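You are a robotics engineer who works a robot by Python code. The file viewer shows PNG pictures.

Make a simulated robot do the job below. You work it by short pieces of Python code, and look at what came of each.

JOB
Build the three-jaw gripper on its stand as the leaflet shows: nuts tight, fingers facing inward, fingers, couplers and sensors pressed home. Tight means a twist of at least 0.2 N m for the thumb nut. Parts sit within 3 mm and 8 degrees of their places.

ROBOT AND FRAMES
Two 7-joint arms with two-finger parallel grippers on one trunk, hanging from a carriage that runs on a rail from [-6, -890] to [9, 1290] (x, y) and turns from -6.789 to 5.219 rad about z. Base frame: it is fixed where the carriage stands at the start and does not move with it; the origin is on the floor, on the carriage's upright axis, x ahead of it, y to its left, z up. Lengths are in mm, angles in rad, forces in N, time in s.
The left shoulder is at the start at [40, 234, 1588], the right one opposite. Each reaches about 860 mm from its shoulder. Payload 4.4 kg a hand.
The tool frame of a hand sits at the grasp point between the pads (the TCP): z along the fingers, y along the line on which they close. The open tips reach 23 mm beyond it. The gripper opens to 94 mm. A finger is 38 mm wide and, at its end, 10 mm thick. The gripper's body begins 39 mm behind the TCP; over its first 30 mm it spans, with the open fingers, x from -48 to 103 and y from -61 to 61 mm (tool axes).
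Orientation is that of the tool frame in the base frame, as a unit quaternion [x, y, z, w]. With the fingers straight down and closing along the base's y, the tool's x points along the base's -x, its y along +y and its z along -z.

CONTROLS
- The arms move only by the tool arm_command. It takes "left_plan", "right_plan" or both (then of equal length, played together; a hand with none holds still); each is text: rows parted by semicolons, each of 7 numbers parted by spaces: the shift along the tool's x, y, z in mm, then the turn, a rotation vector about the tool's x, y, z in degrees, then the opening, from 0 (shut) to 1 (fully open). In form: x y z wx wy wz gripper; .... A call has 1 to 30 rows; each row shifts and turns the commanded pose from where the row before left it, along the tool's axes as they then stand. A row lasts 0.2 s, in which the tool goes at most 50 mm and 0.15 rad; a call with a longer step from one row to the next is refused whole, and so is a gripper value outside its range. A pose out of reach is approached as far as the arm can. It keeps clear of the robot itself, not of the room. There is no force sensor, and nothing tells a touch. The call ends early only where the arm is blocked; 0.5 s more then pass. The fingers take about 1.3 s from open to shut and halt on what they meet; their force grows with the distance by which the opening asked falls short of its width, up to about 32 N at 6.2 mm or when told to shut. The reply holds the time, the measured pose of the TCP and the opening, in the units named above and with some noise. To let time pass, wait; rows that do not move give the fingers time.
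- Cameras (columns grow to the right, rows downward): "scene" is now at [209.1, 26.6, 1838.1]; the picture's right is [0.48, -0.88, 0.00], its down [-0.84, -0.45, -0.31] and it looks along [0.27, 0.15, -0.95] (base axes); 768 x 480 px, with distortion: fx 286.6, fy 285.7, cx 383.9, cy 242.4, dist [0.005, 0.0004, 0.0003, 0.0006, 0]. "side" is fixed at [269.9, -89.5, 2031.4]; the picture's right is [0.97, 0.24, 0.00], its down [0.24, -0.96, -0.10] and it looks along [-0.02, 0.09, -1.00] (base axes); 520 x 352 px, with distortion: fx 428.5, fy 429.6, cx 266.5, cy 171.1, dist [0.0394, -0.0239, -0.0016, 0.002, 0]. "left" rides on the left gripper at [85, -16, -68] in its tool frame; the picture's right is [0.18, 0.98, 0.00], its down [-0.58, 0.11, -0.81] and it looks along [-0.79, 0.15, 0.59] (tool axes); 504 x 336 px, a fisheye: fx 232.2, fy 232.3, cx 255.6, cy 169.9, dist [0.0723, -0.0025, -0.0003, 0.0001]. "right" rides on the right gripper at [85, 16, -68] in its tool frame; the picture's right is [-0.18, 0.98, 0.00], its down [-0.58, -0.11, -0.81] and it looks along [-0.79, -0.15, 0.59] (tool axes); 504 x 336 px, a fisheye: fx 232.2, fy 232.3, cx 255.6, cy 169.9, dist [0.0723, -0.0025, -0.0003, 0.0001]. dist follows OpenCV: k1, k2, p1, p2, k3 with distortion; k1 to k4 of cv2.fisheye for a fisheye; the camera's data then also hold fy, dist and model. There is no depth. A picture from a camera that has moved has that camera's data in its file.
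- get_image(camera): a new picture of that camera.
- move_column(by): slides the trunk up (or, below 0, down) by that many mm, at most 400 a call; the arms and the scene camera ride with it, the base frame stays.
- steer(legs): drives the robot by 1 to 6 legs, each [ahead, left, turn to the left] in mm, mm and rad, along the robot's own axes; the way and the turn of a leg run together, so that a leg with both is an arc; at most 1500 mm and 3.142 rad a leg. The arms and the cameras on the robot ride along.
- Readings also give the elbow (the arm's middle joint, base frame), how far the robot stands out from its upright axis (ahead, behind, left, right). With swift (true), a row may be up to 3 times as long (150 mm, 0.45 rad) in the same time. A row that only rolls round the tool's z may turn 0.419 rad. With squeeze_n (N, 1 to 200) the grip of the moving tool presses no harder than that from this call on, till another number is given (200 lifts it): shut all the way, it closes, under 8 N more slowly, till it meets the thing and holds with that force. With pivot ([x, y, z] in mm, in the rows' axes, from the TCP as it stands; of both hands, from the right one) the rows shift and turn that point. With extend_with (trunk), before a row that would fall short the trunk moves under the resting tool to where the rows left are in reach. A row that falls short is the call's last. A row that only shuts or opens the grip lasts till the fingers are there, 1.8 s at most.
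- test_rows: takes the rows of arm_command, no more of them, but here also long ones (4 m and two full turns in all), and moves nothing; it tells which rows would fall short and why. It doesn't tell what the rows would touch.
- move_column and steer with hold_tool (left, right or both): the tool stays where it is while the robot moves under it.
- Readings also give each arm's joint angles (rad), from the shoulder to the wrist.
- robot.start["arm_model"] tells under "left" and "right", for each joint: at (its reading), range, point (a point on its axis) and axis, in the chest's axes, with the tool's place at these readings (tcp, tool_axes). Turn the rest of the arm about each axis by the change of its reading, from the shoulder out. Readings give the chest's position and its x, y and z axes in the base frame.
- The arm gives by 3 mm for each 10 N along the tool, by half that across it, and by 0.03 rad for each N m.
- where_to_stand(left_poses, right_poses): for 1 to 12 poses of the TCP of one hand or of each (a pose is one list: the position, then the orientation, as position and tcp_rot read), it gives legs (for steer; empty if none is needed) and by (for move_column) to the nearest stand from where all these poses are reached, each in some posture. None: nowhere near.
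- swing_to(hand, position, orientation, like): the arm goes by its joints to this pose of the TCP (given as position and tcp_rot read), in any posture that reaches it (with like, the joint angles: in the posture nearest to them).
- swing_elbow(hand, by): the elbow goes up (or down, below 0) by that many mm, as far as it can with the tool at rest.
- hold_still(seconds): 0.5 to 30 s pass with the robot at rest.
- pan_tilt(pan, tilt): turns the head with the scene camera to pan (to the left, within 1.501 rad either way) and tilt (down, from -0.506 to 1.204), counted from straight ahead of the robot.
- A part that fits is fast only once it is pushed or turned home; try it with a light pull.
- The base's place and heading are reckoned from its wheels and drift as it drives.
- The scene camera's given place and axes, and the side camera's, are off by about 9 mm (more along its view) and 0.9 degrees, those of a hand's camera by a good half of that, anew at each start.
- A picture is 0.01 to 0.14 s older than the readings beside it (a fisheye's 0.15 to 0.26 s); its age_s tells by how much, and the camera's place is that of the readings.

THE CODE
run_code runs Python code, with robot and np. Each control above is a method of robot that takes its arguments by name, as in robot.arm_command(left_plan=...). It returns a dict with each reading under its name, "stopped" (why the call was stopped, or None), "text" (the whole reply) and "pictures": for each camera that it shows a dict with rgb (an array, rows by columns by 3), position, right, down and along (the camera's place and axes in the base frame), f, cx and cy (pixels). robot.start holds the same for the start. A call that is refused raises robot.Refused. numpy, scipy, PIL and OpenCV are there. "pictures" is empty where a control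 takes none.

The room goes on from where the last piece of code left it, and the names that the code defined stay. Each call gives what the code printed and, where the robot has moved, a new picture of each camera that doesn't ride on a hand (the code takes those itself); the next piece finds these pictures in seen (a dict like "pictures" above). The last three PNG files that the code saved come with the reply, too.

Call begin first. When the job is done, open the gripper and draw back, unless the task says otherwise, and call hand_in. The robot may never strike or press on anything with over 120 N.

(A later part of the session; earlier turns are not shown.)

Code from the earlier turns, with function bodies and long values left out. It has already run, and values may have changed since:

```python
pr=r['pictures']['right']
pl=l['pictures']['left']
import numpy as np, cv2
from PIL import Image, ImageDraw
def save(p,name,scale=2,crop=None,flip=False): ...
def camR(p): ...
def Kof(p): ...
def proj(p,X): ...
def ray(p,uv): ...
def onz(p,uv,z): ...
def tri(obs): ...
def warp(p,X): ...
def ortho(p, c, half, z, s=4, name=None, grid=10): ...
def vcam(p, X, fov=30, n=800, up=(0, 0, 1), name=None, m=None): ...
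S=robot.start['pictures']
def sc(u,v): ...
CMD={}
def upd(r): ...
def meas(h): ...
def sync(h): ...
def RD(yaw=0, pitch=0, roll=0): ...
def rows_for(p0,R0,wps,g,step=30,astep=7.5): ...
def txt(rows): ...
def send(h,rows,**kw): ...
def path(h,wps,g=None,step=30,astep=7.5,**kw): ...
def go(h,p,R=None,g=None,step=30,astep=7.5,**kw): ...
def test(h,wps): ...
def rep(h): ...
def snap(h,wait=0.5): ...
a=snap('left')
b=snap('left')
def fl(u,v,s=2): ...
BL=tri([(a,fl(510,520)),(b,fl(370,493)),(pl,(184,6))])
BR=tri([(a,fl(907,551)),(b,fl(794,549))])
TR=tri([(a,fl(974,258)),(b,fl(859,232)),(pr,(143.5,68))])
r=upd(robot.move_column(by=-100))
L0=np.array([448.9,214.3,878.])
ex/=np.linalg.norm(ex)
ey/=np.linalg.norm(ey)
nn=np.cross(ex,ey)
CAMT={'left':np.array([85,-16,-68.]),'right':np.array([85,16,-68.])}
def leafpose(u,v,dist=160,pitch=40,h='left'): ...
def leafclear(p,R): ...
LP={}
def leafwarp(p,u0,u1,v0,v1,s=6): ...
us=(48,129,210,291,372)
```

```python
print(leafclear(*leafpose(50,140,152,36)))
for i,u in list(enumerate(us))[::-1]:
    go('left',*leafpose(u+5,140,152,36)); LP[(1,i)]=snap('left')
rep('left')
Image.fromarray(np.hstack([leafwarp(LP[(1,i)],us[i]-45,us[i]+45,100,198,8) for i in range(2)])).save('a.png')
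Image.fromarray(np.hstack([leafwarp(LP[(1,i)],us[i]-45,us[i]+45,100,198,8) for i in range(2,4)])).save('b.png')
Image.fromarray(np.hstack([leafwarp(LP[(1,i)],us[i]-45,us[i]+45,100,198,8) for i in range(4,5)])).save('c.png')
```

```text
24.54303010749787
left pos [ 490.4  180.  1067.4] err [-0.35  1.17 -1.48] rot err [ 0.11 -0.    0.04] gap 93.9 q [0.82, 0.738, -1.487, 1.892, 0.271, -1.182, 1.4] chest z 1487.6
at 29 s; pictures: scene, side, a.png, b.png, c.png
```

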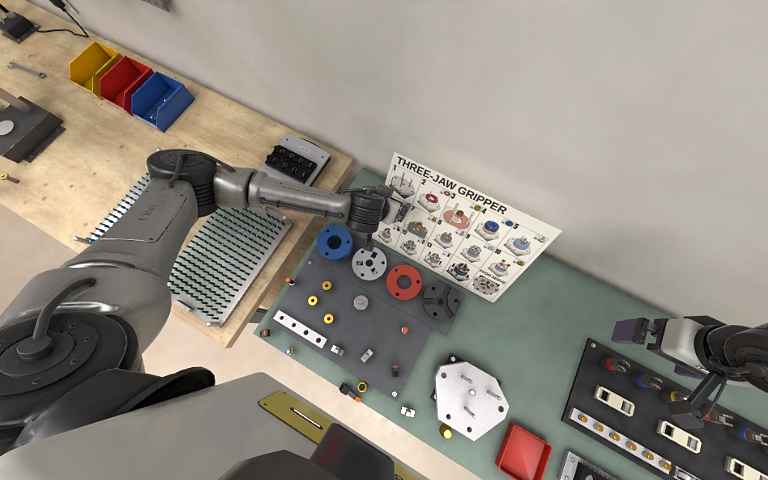

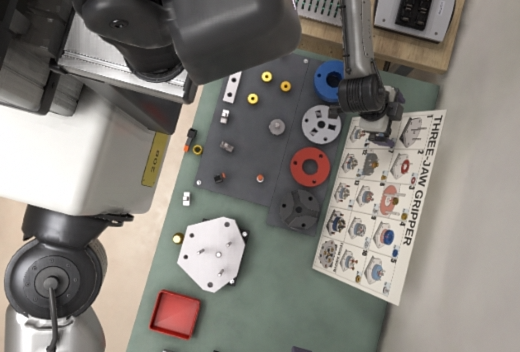

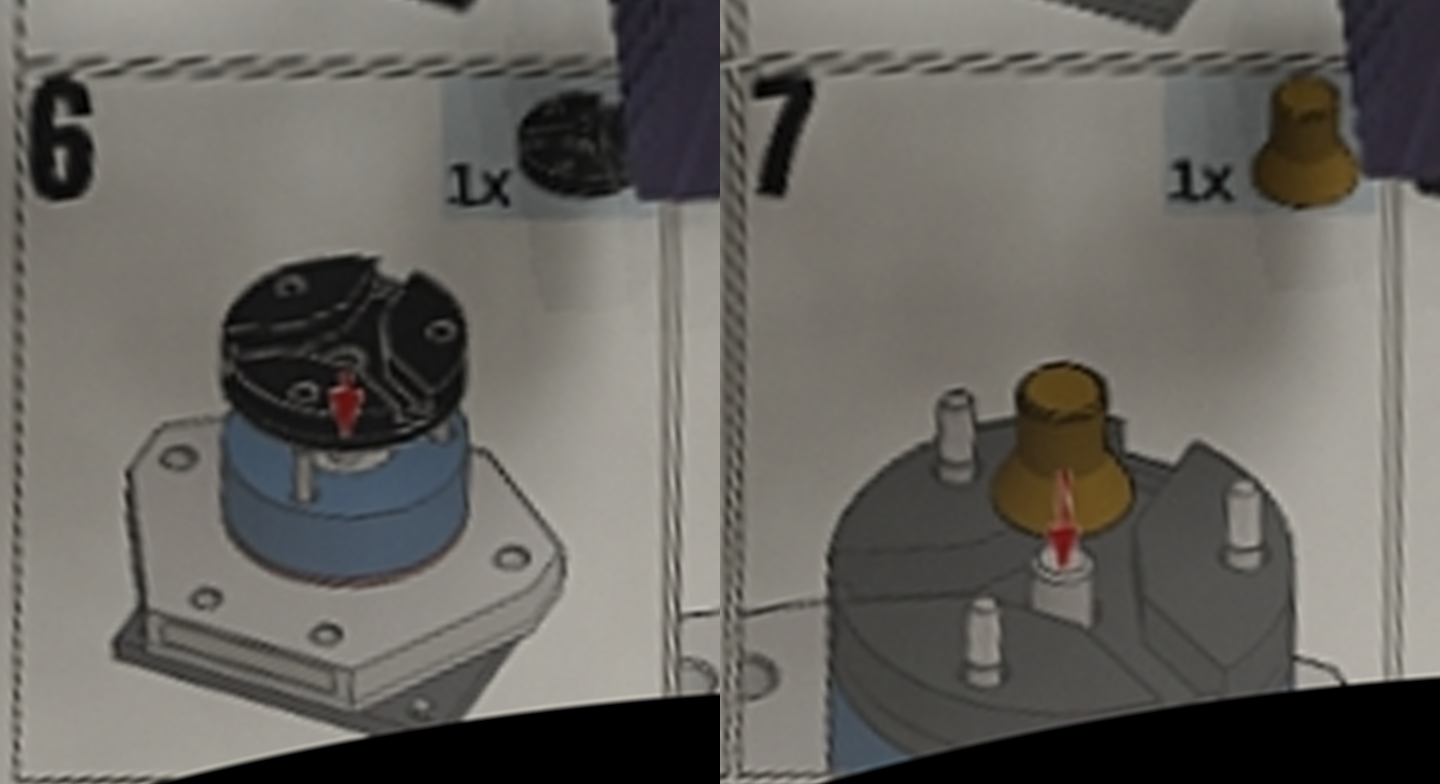

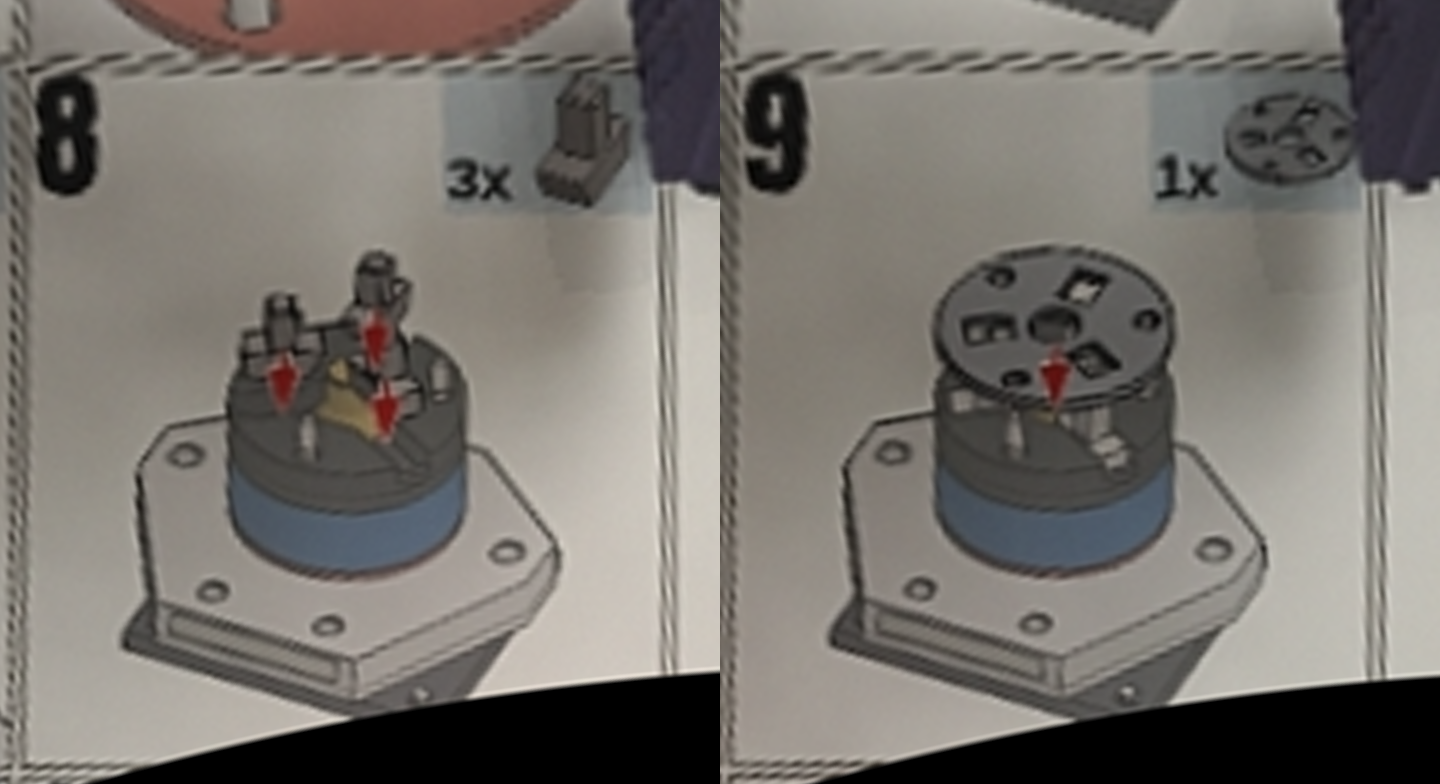

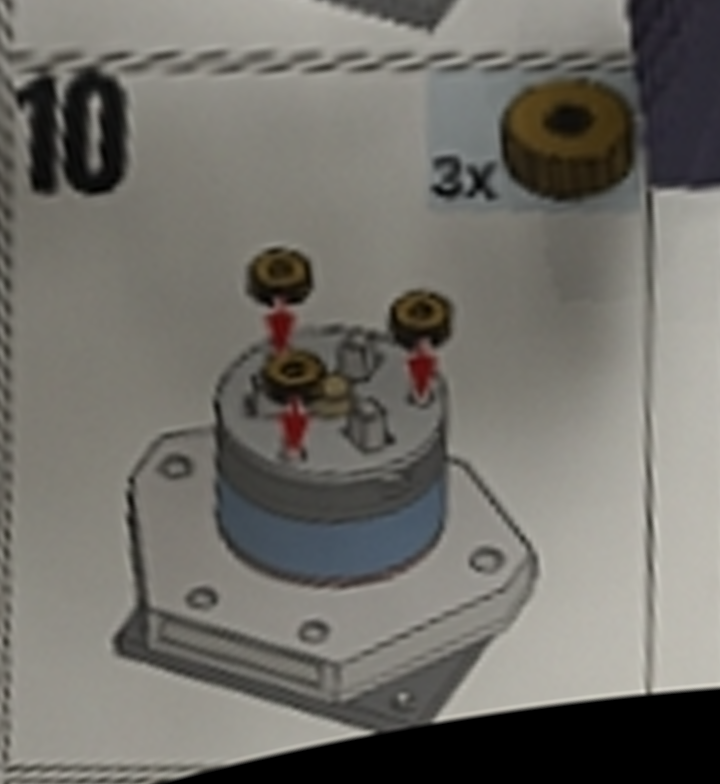

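```python
pp=leafpose(50,60,152,36);print(pp[0],pp[0]+pp[1].apply(CAMT['left']))
print(test('left',[leafpose(u+5,60,152,36) for u in us]))
for i,u in list(enumerate(us)):
    go('left',*leafpose(u+5,60,152,36)); LP[(2,i)]=snap('left')
rep('left')
Image.fromarray(np.hstack([leafwarp(LP[(2,i)],us[i]-45,us[i]+45,12,110,9) for i in range(2)])).save('a.png')
Image.fromarray(np.hstack([leafwarp(LP[(2,i)],us[i]-45,us[i]+45,12,110,9) for i in range(2,4)])).save('b.png')
Image.fromarray(np.hstack([leafwarp(LP[(2,i)],us[i]-45,us[i]+45,12,110,10) for i in range(4,5)])).save('c.png')
```

```text
[452.26 182.72 998.79] [ 343.53  166.72 1003.85]
every row is in reach
left pos [ 446.5 -145.9  999. ] err [ 1.79 -1.71  0.21] rot err [ 0.04 -0.   -0.11] gap 93.9 q [0.7, -0.103, -1.55, 1.236, 0.073, -1.342, 1.531] chest z 1487.4
at 37 s; pictures: scene, side, a.png, b.png, c.png
```

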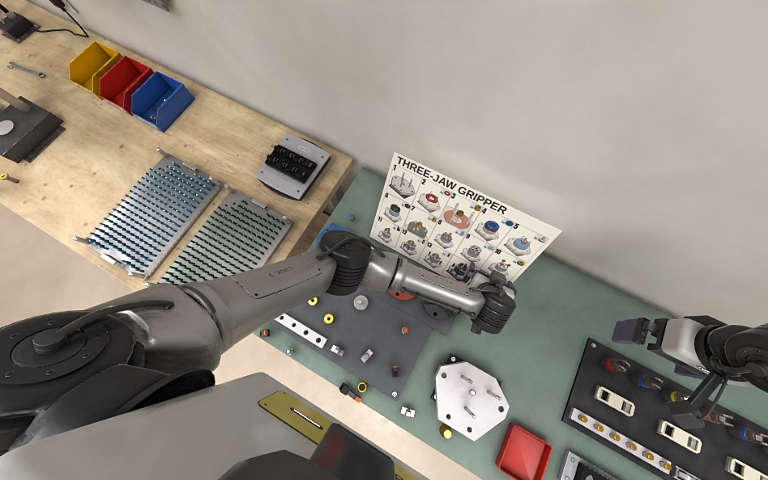

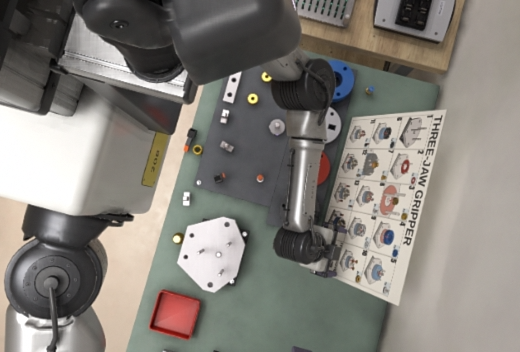

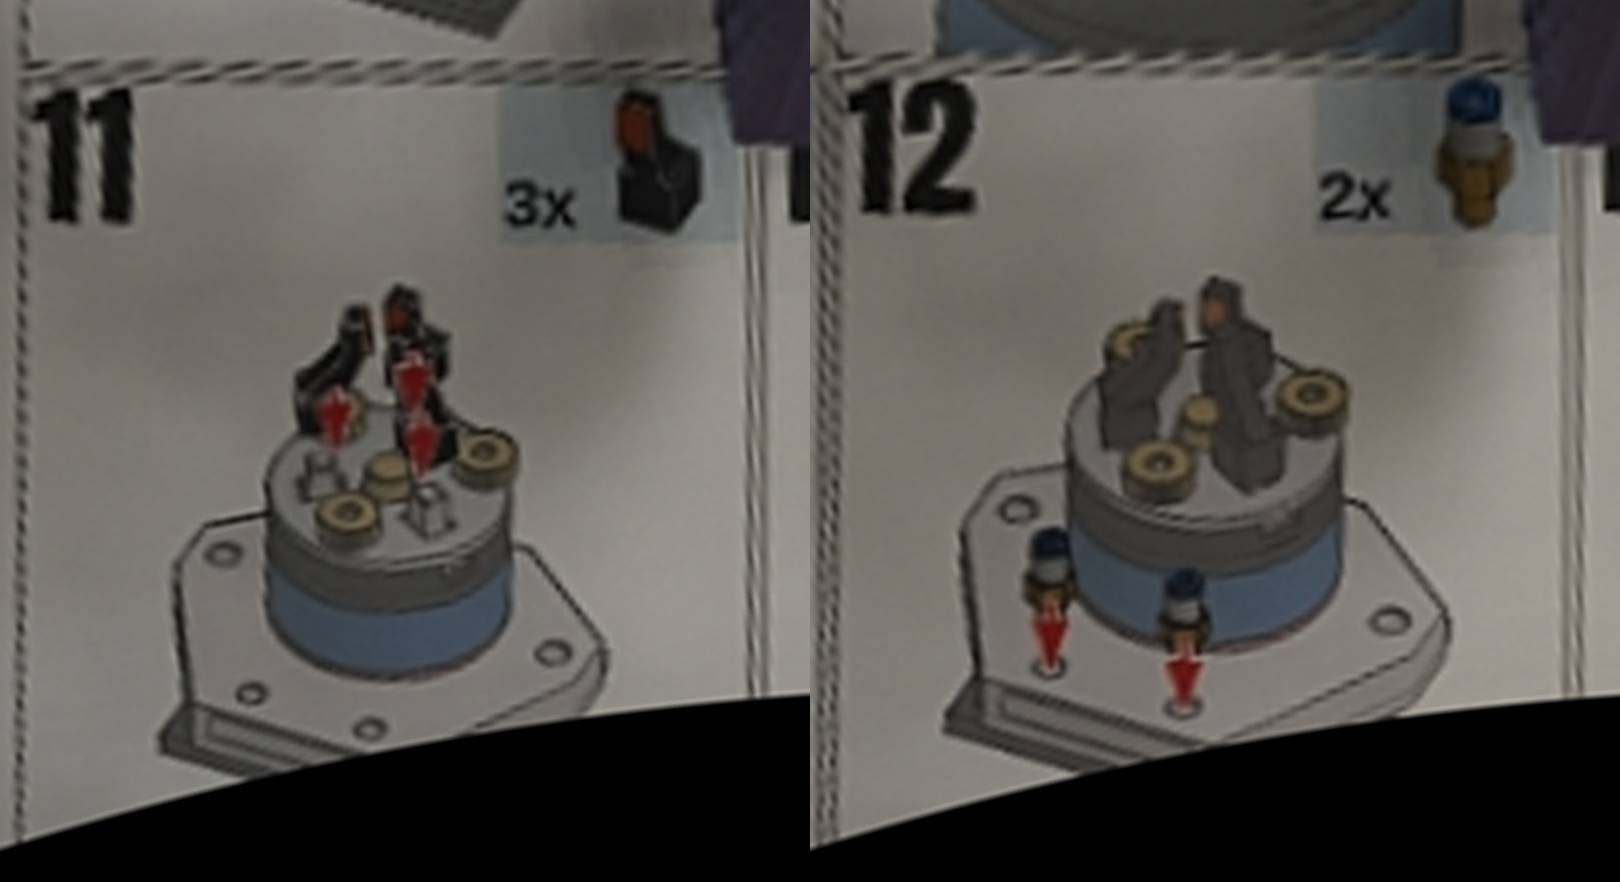

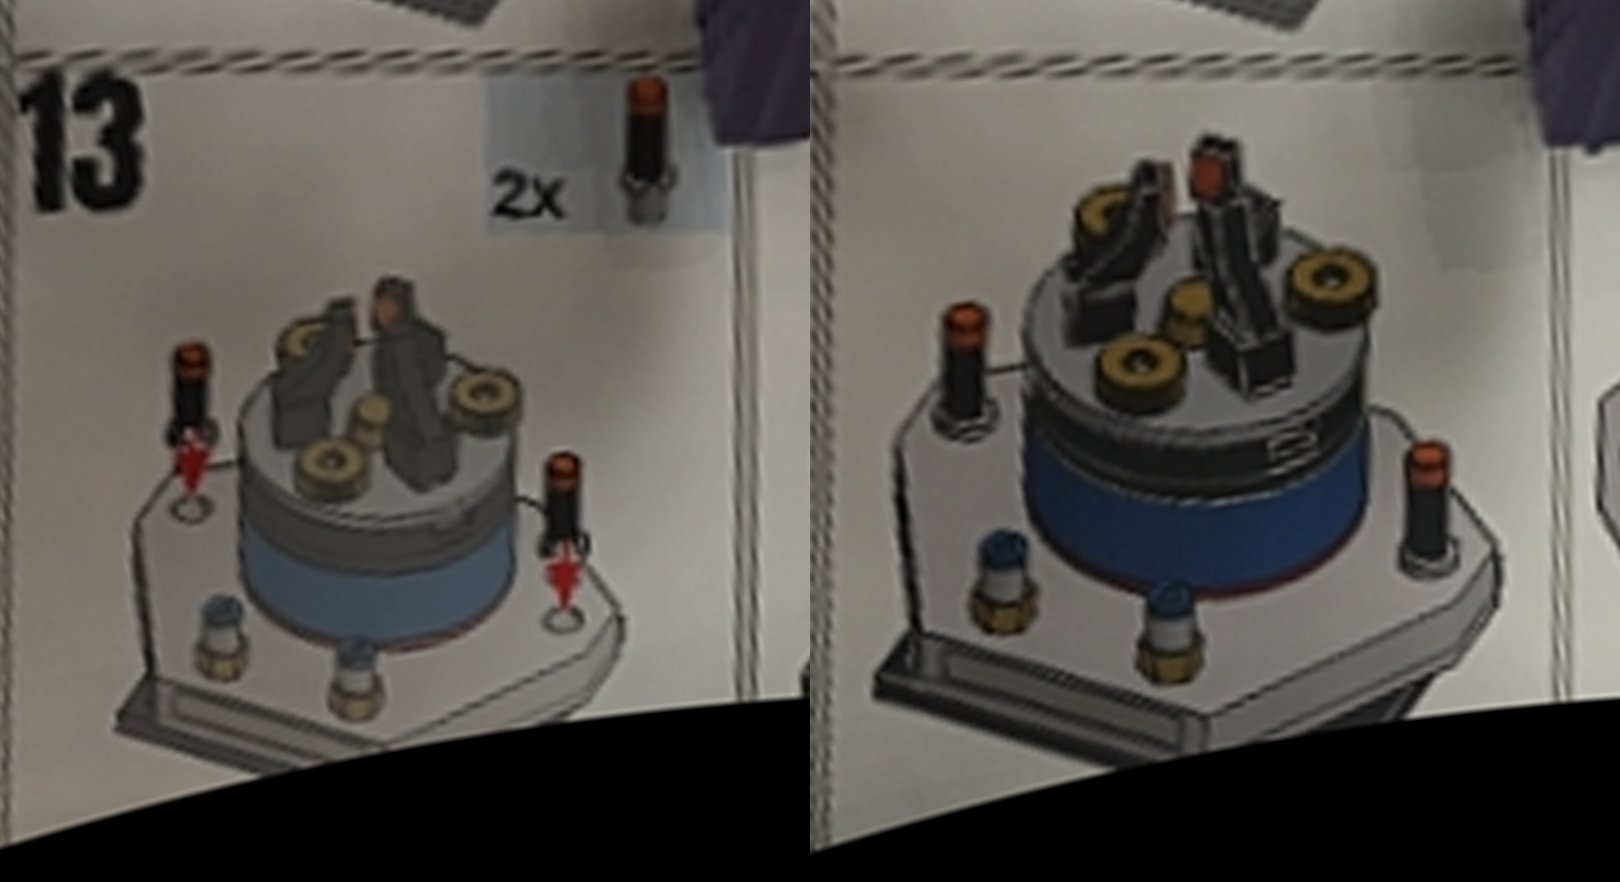

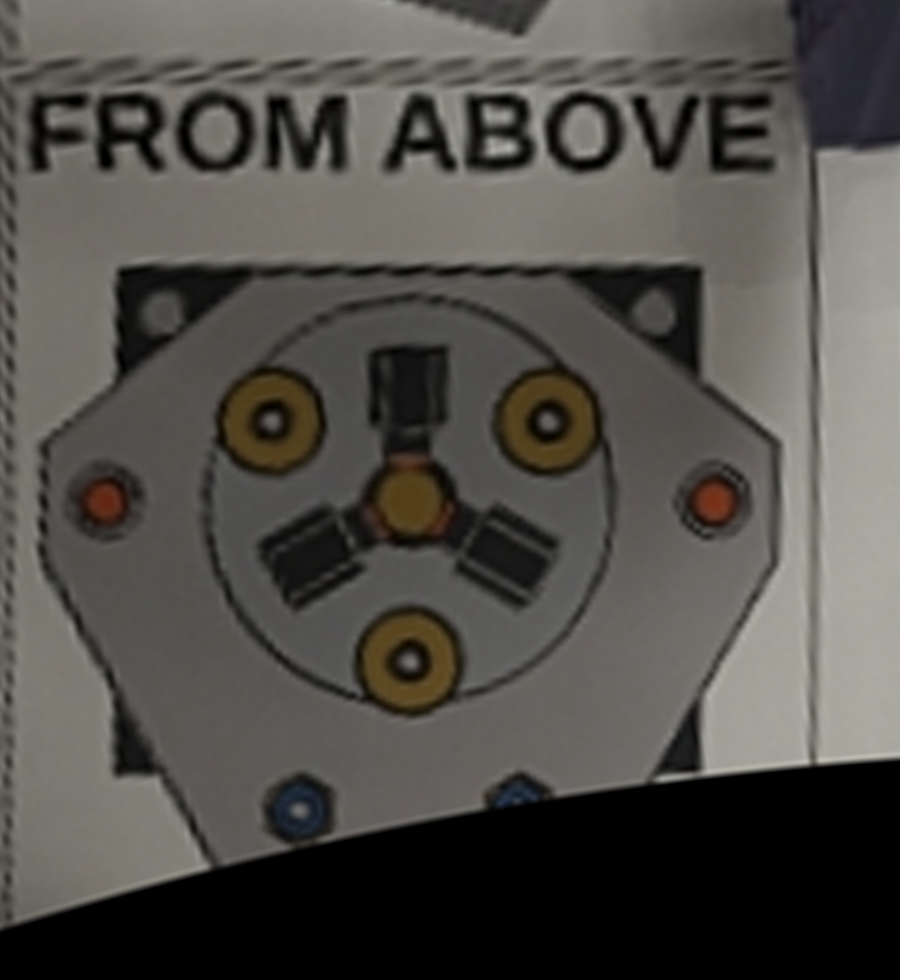

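```python
go('left',(400,-140,1080),RD(0,30))
def campose(h,cam,R): return np.array(cam,float)-R.apply(CAMT[h]),R
R=RD(0,-20)
wp=[campose('left',(x,y,1130),R) for x,y in [(200,-200),(170,-100),(170,20),(170,140),(170,260),(320,260),(320,140),(320,20),(320,-80)]]
print([w[0] for w in wp])
print(test('left',[((330,-140,1100),RD())]+wp))
```

```text
[array([ 256.62, -184.  , 1037.03]), array([ 226.62,  -84.  , 1037.03]), array([ 226.62,   36.  , 1037.03]), array([ 226.62,  156.  , 1037.03]), array([ 226.62,  276.  , 1037.03]), array([ 376.62,  276.  , 1037.03]), array([ 376.62,  156.  , 1037.03]), array([ 376.62,   36.  , 1037.03]), array([ 376.62,  -64.  , 1037.03])]
every row is in reach
at 38 s; pictures: scene, side
```

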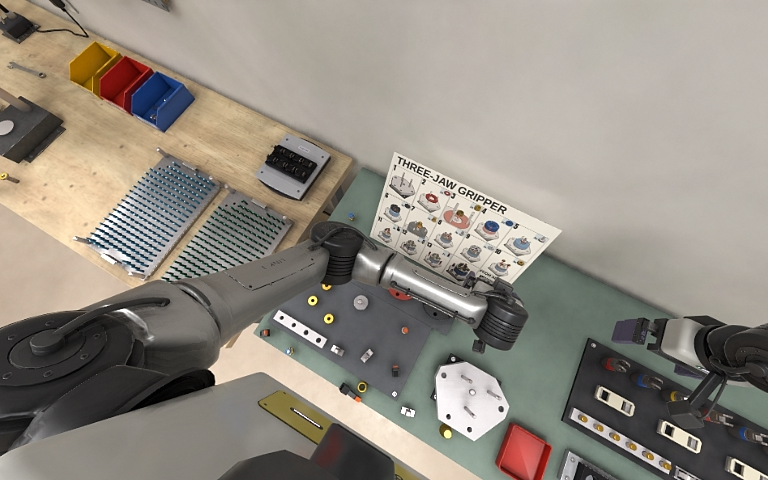

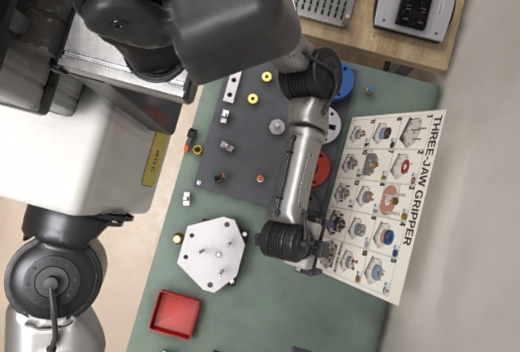

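```python
go('left',(330,-140,1110),RD())
SV=[]
for x,y,z in [(200,-200,1165),(170,-100,1150),(170,20,1130),(170,140,1130),(170,260,1130)]:
    go('left',*campose('left',(x,y,z),R)); SV.append(snap('left')); rep('left')
save(SV[0],'a.png',flip=True);save(SV[2],'b.png',flip=True);save(SV[4],'c.png',flip=True)
```

```text
left pos [ 257.6 -185.8 1070.6] err [ 0.98 -1.8  -1.43] rot err [-0.27  0.04 -0.19] gap 93.9 q [0.602, -0.188, -1.356, 1.454, 0.909, -1.778, 1.496] chest z 1486.3
left pos [ 225.8  -84.9 1055.2] err [-0.82 -0.9  -1.83] rot err [ 0.09 -0.08 -0.13] gap 93.9 q [0.578, 0.091, -1.433, 1.784, 0.949, -1.756, 1.587] chest z 1486.8
left pos [ 227.    34.8 1036.6] err [ 0.38 -1.2  -0.43] rot err [ 0.09  0.04 -0.13] gap 93.9 q [0.546, 0.414, -1.421, 1.993, 0.951, -1.686, 1.494] chest z 1488.4
left pos [ 226.2  153.  1034.4] err [-0.42 -3.   -2.63] rot err [ 0.09 -0.08 -0.13] gap 93.9 q [0.529, 0.74, -1.395, 2.135, 0.984, -1.58, 1.346] chest z 1488.3
left pos [ 226.6  275.7 1034.4] err [-0.02 -0.3  -2.63] rot err [ 0.09 -0.08 -0.13] gap 93.9 q [0.49, 1.063, -1.346, 2.159, 1.047, -1.417, 1.096] chest z 1488.3
at 48 s; pictures: scene, side, a.png, b.png, c.png
```

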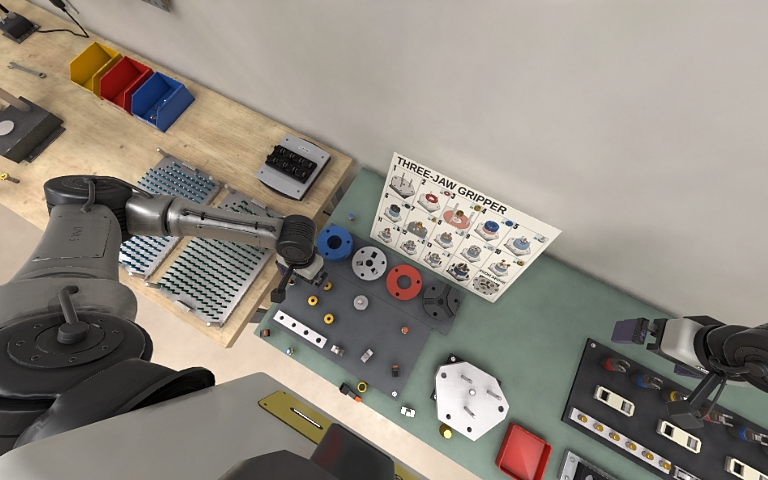

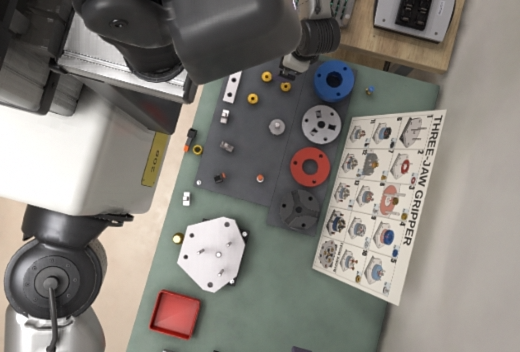

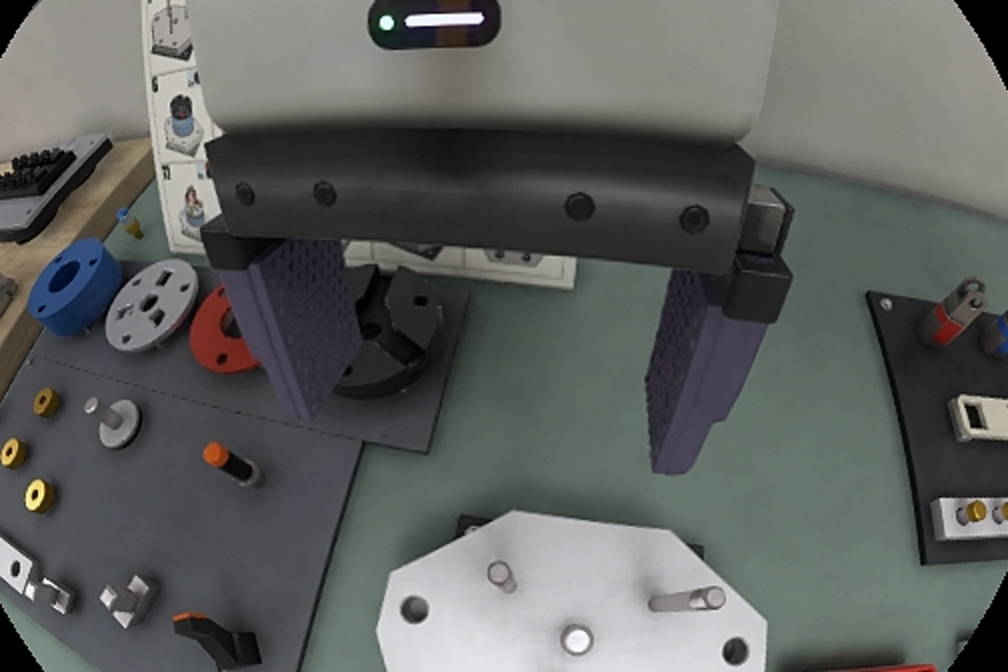

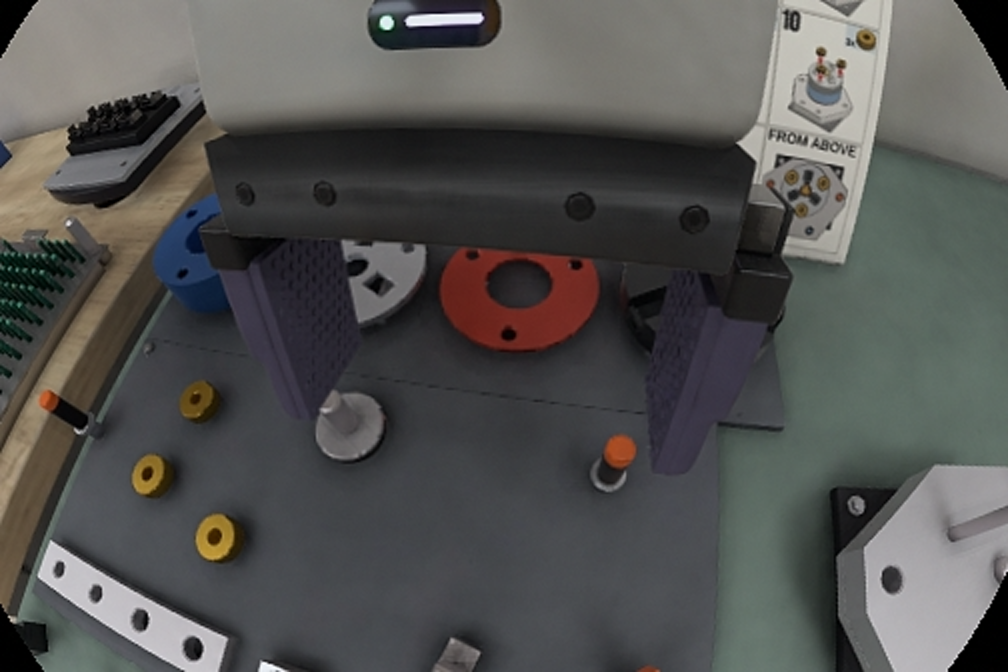

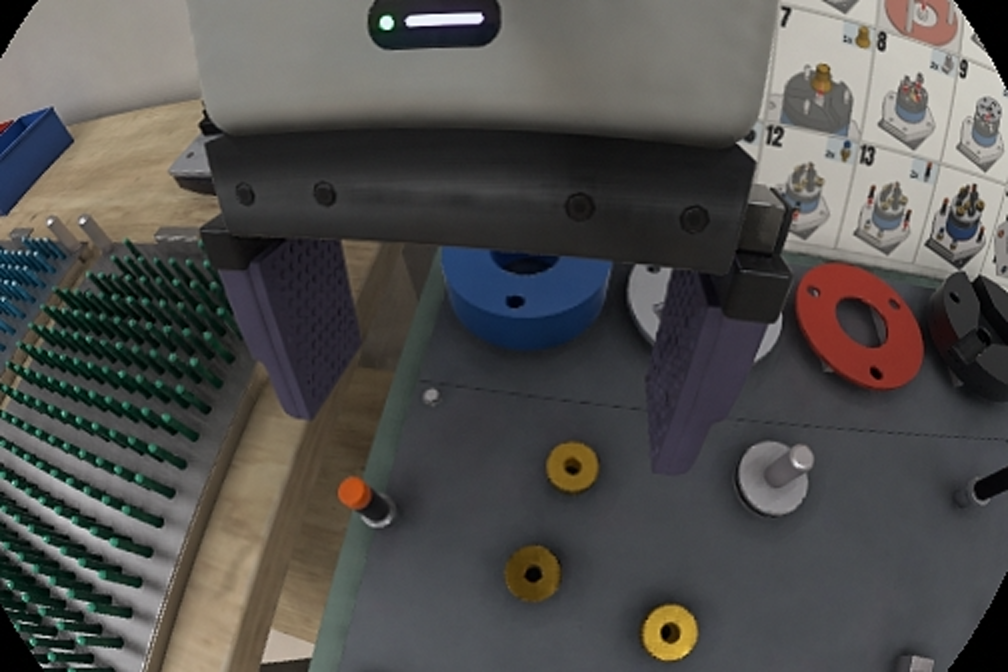

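```python
ortho(S['scene'],(250,0),(280,420),877,1.8,'a.png',50)
ortho(S['side'],(250,0),(280,420),877,1.8,'b.png',50);
```

```text
at 48 s; pictures: a.png, b.png
```

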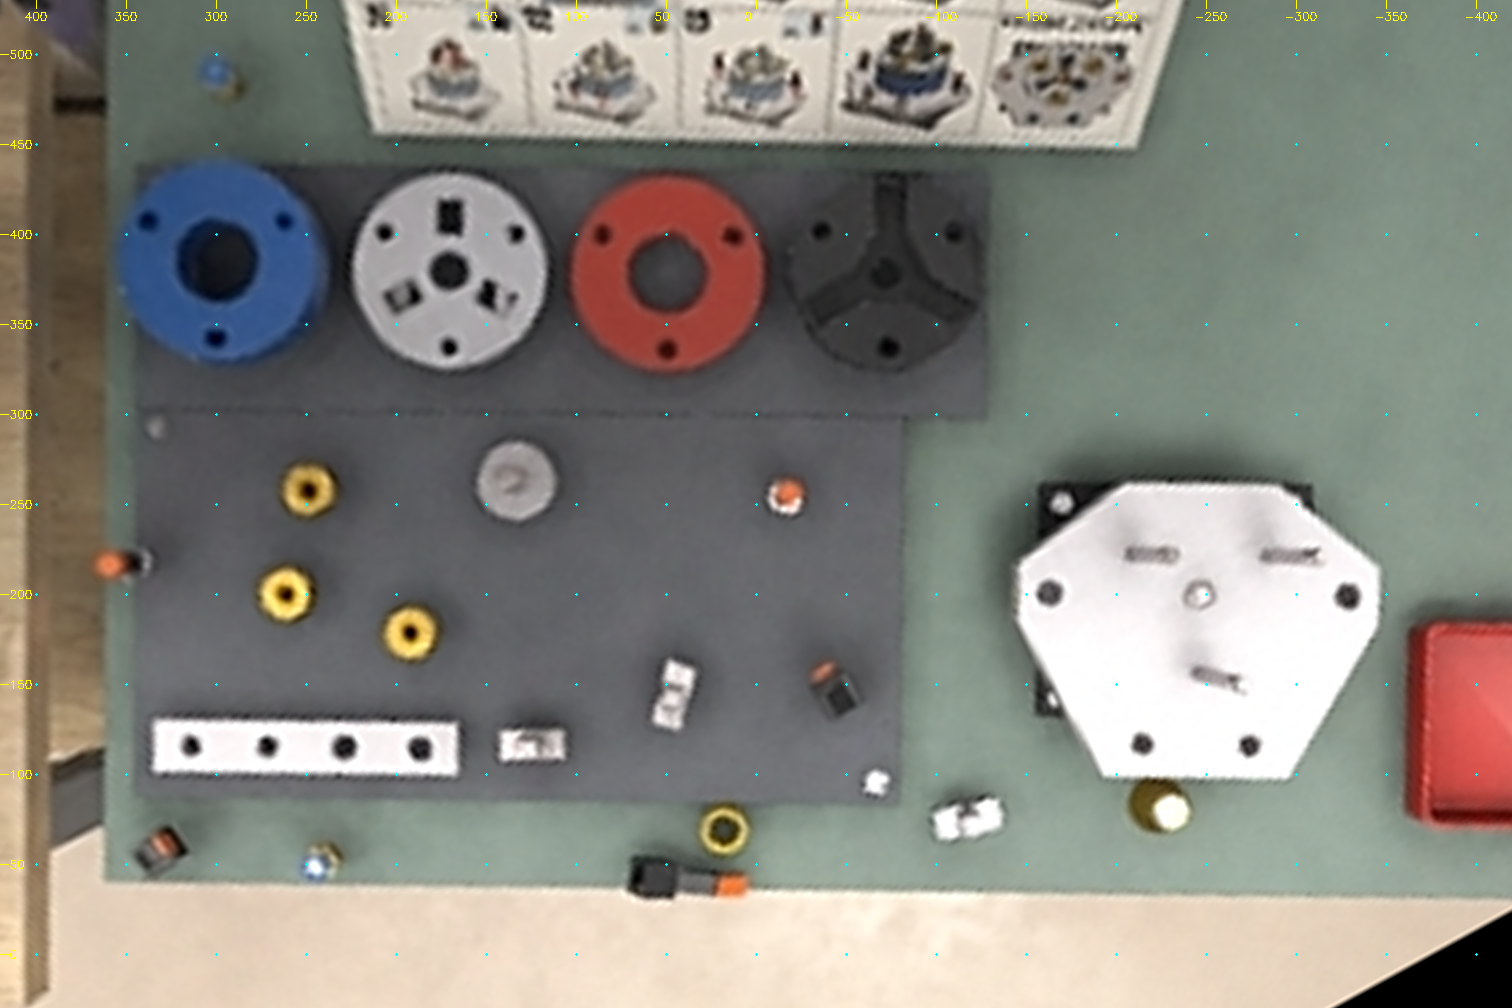

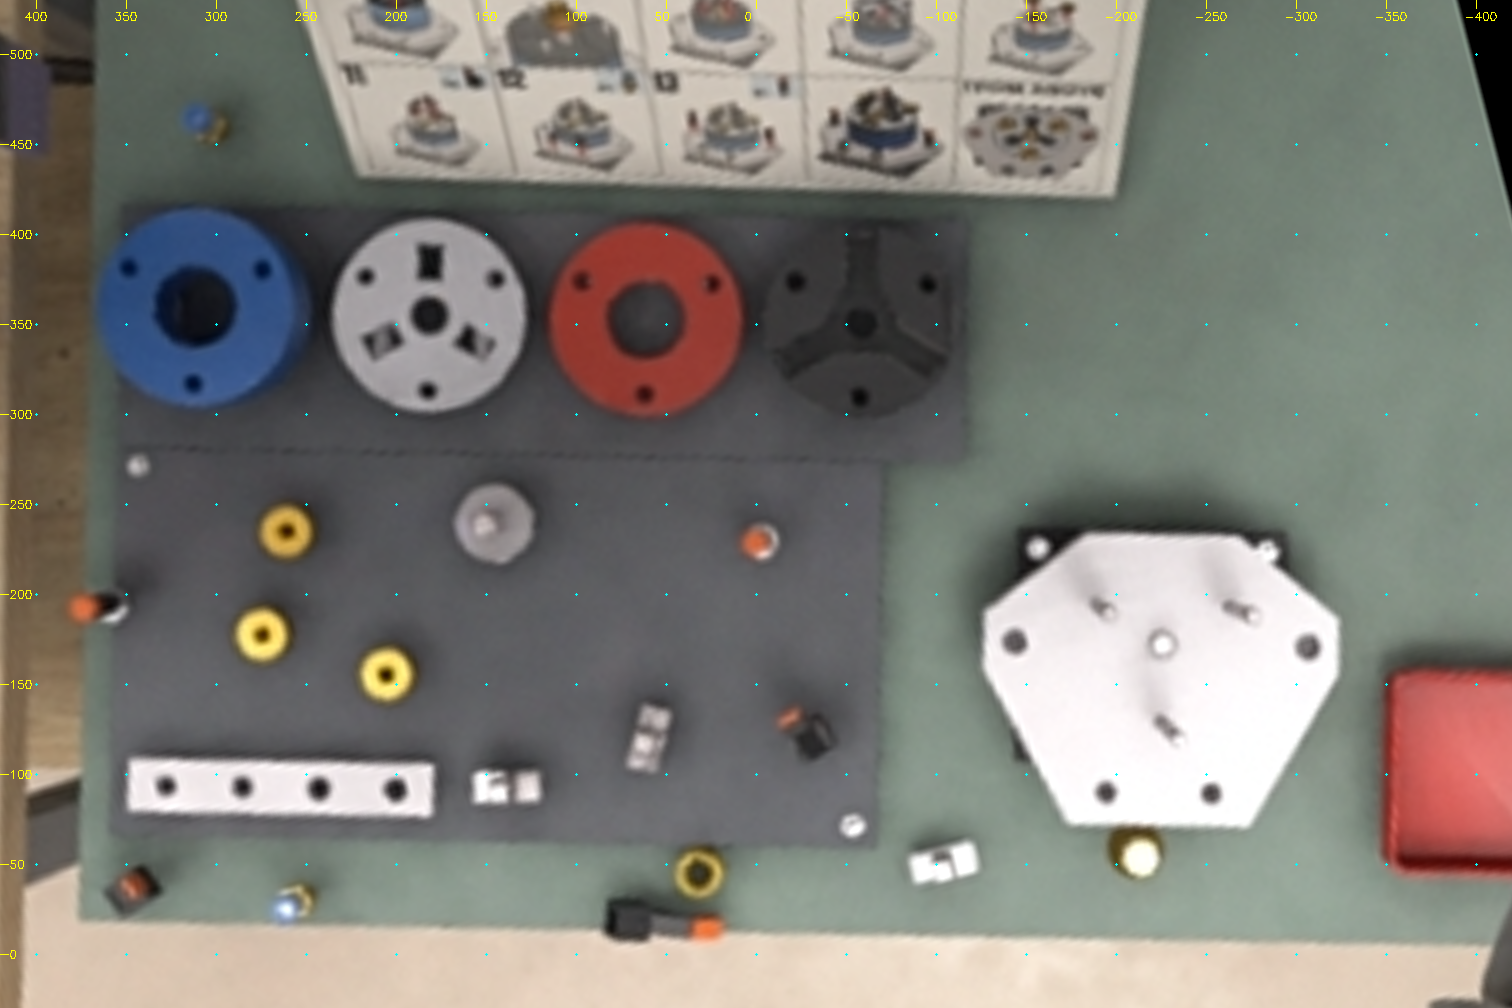

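```python
wp=[((300,280,1080),RD(0,0)),((300,280,1080),RD(-90,0)),((300,280,1080),RD(-90,45))]
print(test('left',wp))
path('left',wp[:2]); SV.append(snap('left')); rep('left')
path('left',wp[2:]); SV.append(snap('left')); rep('left')
save(SV[-2],'a.png',flip=True);save(SV[-1],'b.png',flip=True)
```

```text
every row is in reach
left pos [ 299.1  279.1 1079.1] err [-0.9 -0.9 -0.9] rot err [ 0.   -0.32 -0.16] gap 93.9 q [0.742, 1.126, -1.494, 2.246, 0.85, -1.285, -0.36] chest z 1489.4
left pos [ 300.   278.  1079.2] err [ 0.  -2.  -0.8] rot err [ 0.1  -0.03 -0.07] gap 93.9 q [0.625, 1.3, -1.456, 2.032, 1.89, -0.552, -1.396] chest z 1488.6
at 53 s; pictures: scene, side, a.png, b.png
```

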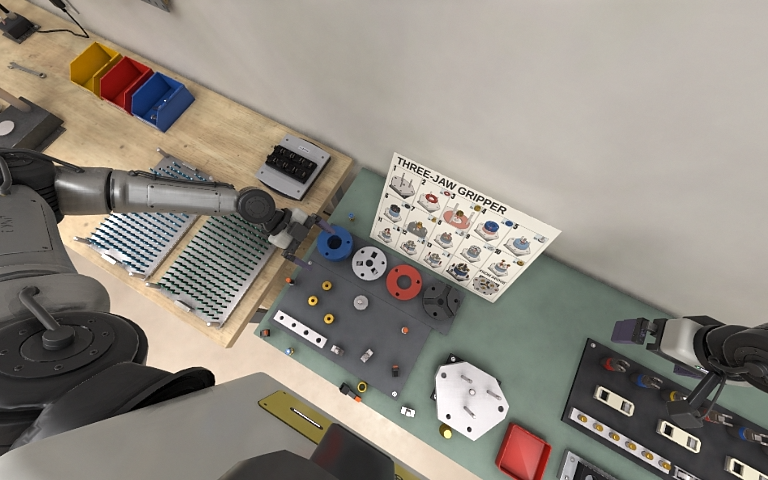

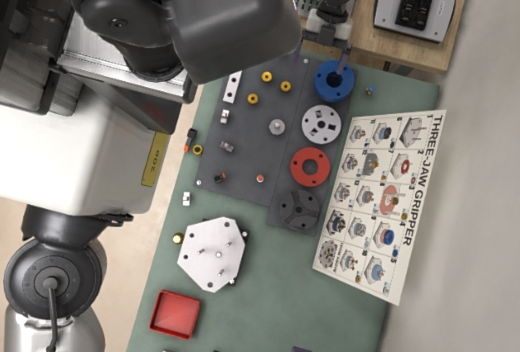

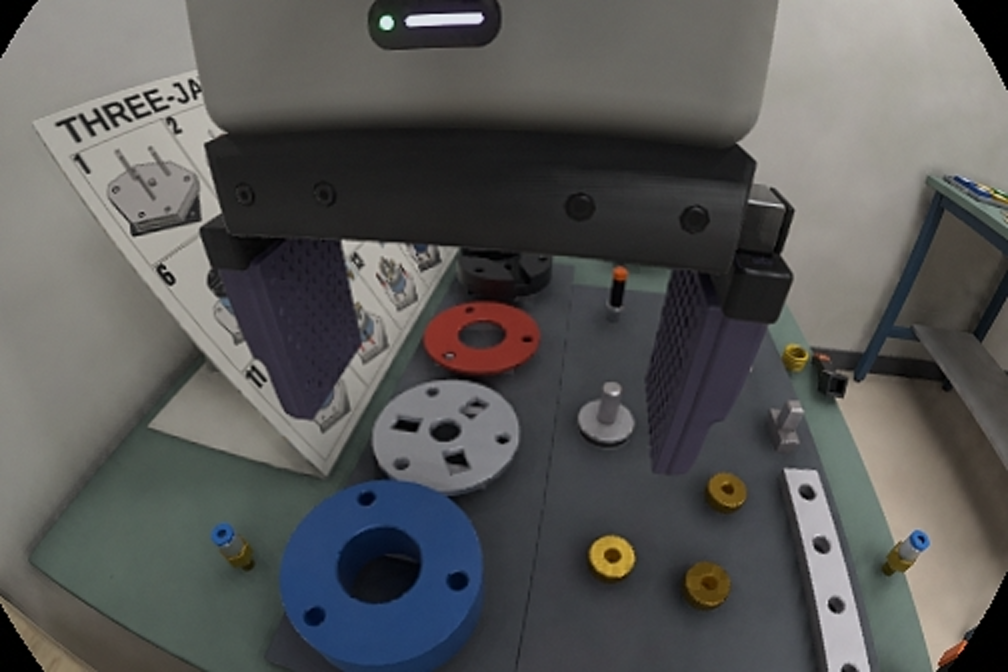

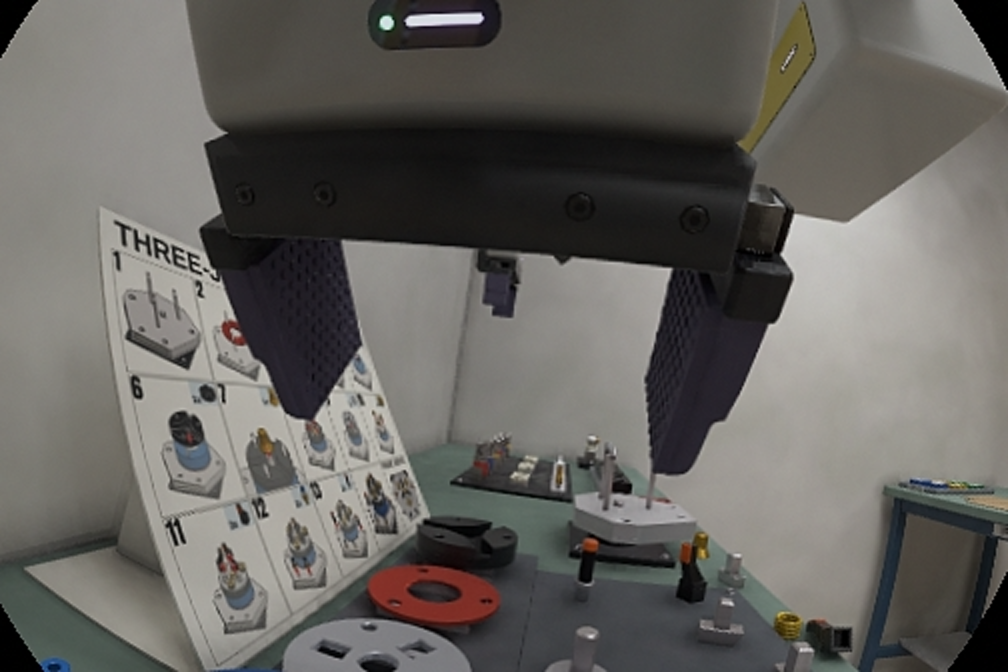

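```python
for uv in [(843,221),(1005,100),(850,40),(815,52),(750,150)]:
    v=ray(SV[-1],fl(*uv)); o=SV[-1]['position']; print(uv,[ (o+v*(x-o[0])/v[0]) for x in (-94,94)])
wp=[((200,260,1040),RD(-90,-10)),((90,280,1010),RD(-90,-15)),((90,120,1010),RD(-90,-10)),((90,0,1030),RD(-90,0)),((130,-90,1070),RD(-90,0))]
print(test('left',wp))
```

```text
(843, 221) [array([ -94.  , -175.91, 1353.91]), array([  94.  ,  103.52, 1211.79])]
(1005, 100) [array([ -94.  ,  126.42, 1355.18]), array([  94.  ,  256.04, 1212.43])]
(850, 40) [array([ -94.  ,  -85.06, 1603.96]), array([  94.  ,  149.35, 1337.94])]
(815, 52) [array([ -94.  , -183.37, 1664.42]), array([  94.  ,   99.76, 1368.44])]
(750, 150) [array([ -94.  , -505.96, 1658.77]), array([  94.  ,  -62.99, 1365.59])]
every row is in reach
at 53 s; pictures: scene, side
```

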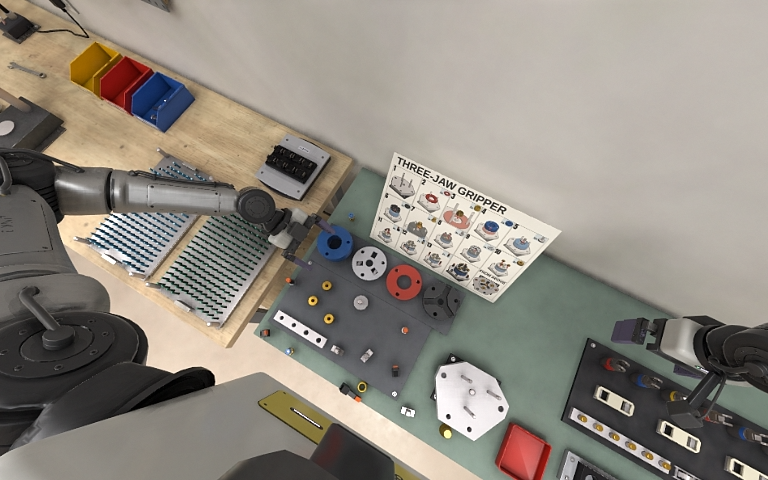

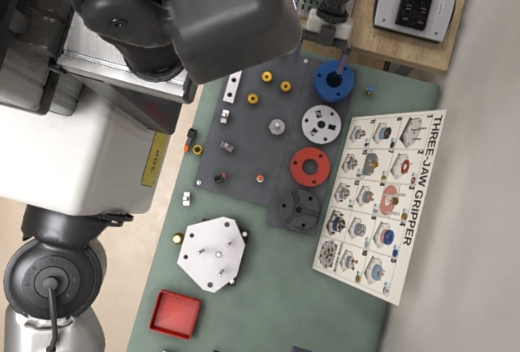

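```python
for w in wp:
    go('left',*w); SV.append(snap('left')); rep('left')
save(SV[-4],'a.png',flip=True);save(SV[-3],'b.png',flip=True);save(SV[-1],'c.png',flip=True)
```

```text
left pos [ 199.3  259.1 1038.6] err [-0.7 -0.9 -1.4] rot err [-0.01  0.08  0.01] gap 93.9 q [0.571, 1.026, -1.648, 2.346, 0.506, -1.506, -0.087] chest z 1488.4
left pos [  90.2  279.1 1009.1] err [ 0.2 -0.9 -0.9] rot err [0.03 0.08 0.01] gap 93.9 q [0.36, 1.037, -1.81, 2.361, 0.178, -1.56, 0.077] chest z 1488.5
left pos [  89.   120.8 1007.9] err [-1.   0.8 -2.1] rot err [-0.02  0.07  0.09] gap 93.9 q [0.309, 0.586, -1.738, 2.274, 0.246, -1.822, 0.166] chest z 1488.9
left pos [  88.9   -2.1 1028.7] err [-1.1 -2.1 -1.3] rot err [ 0.24  0.08 -0.  ] gap 93.9 q [0.293, 0.3, -1.693, 2.175, 0.265, -1.836, 0.192] chest z 1488.7
left pos [ 130.   -92.6 1067.1] err [ 0.  -2.6 -2.9] rot err [ 0.24  0.08 -0.  ] gap 93.9 q [0.347, 0.04, -1.58, 2.026, 0.377, -1.96, 0.159] chest z 1488.7
at 62 s; pictures: scene, side, a.png, b.png, c.png
```

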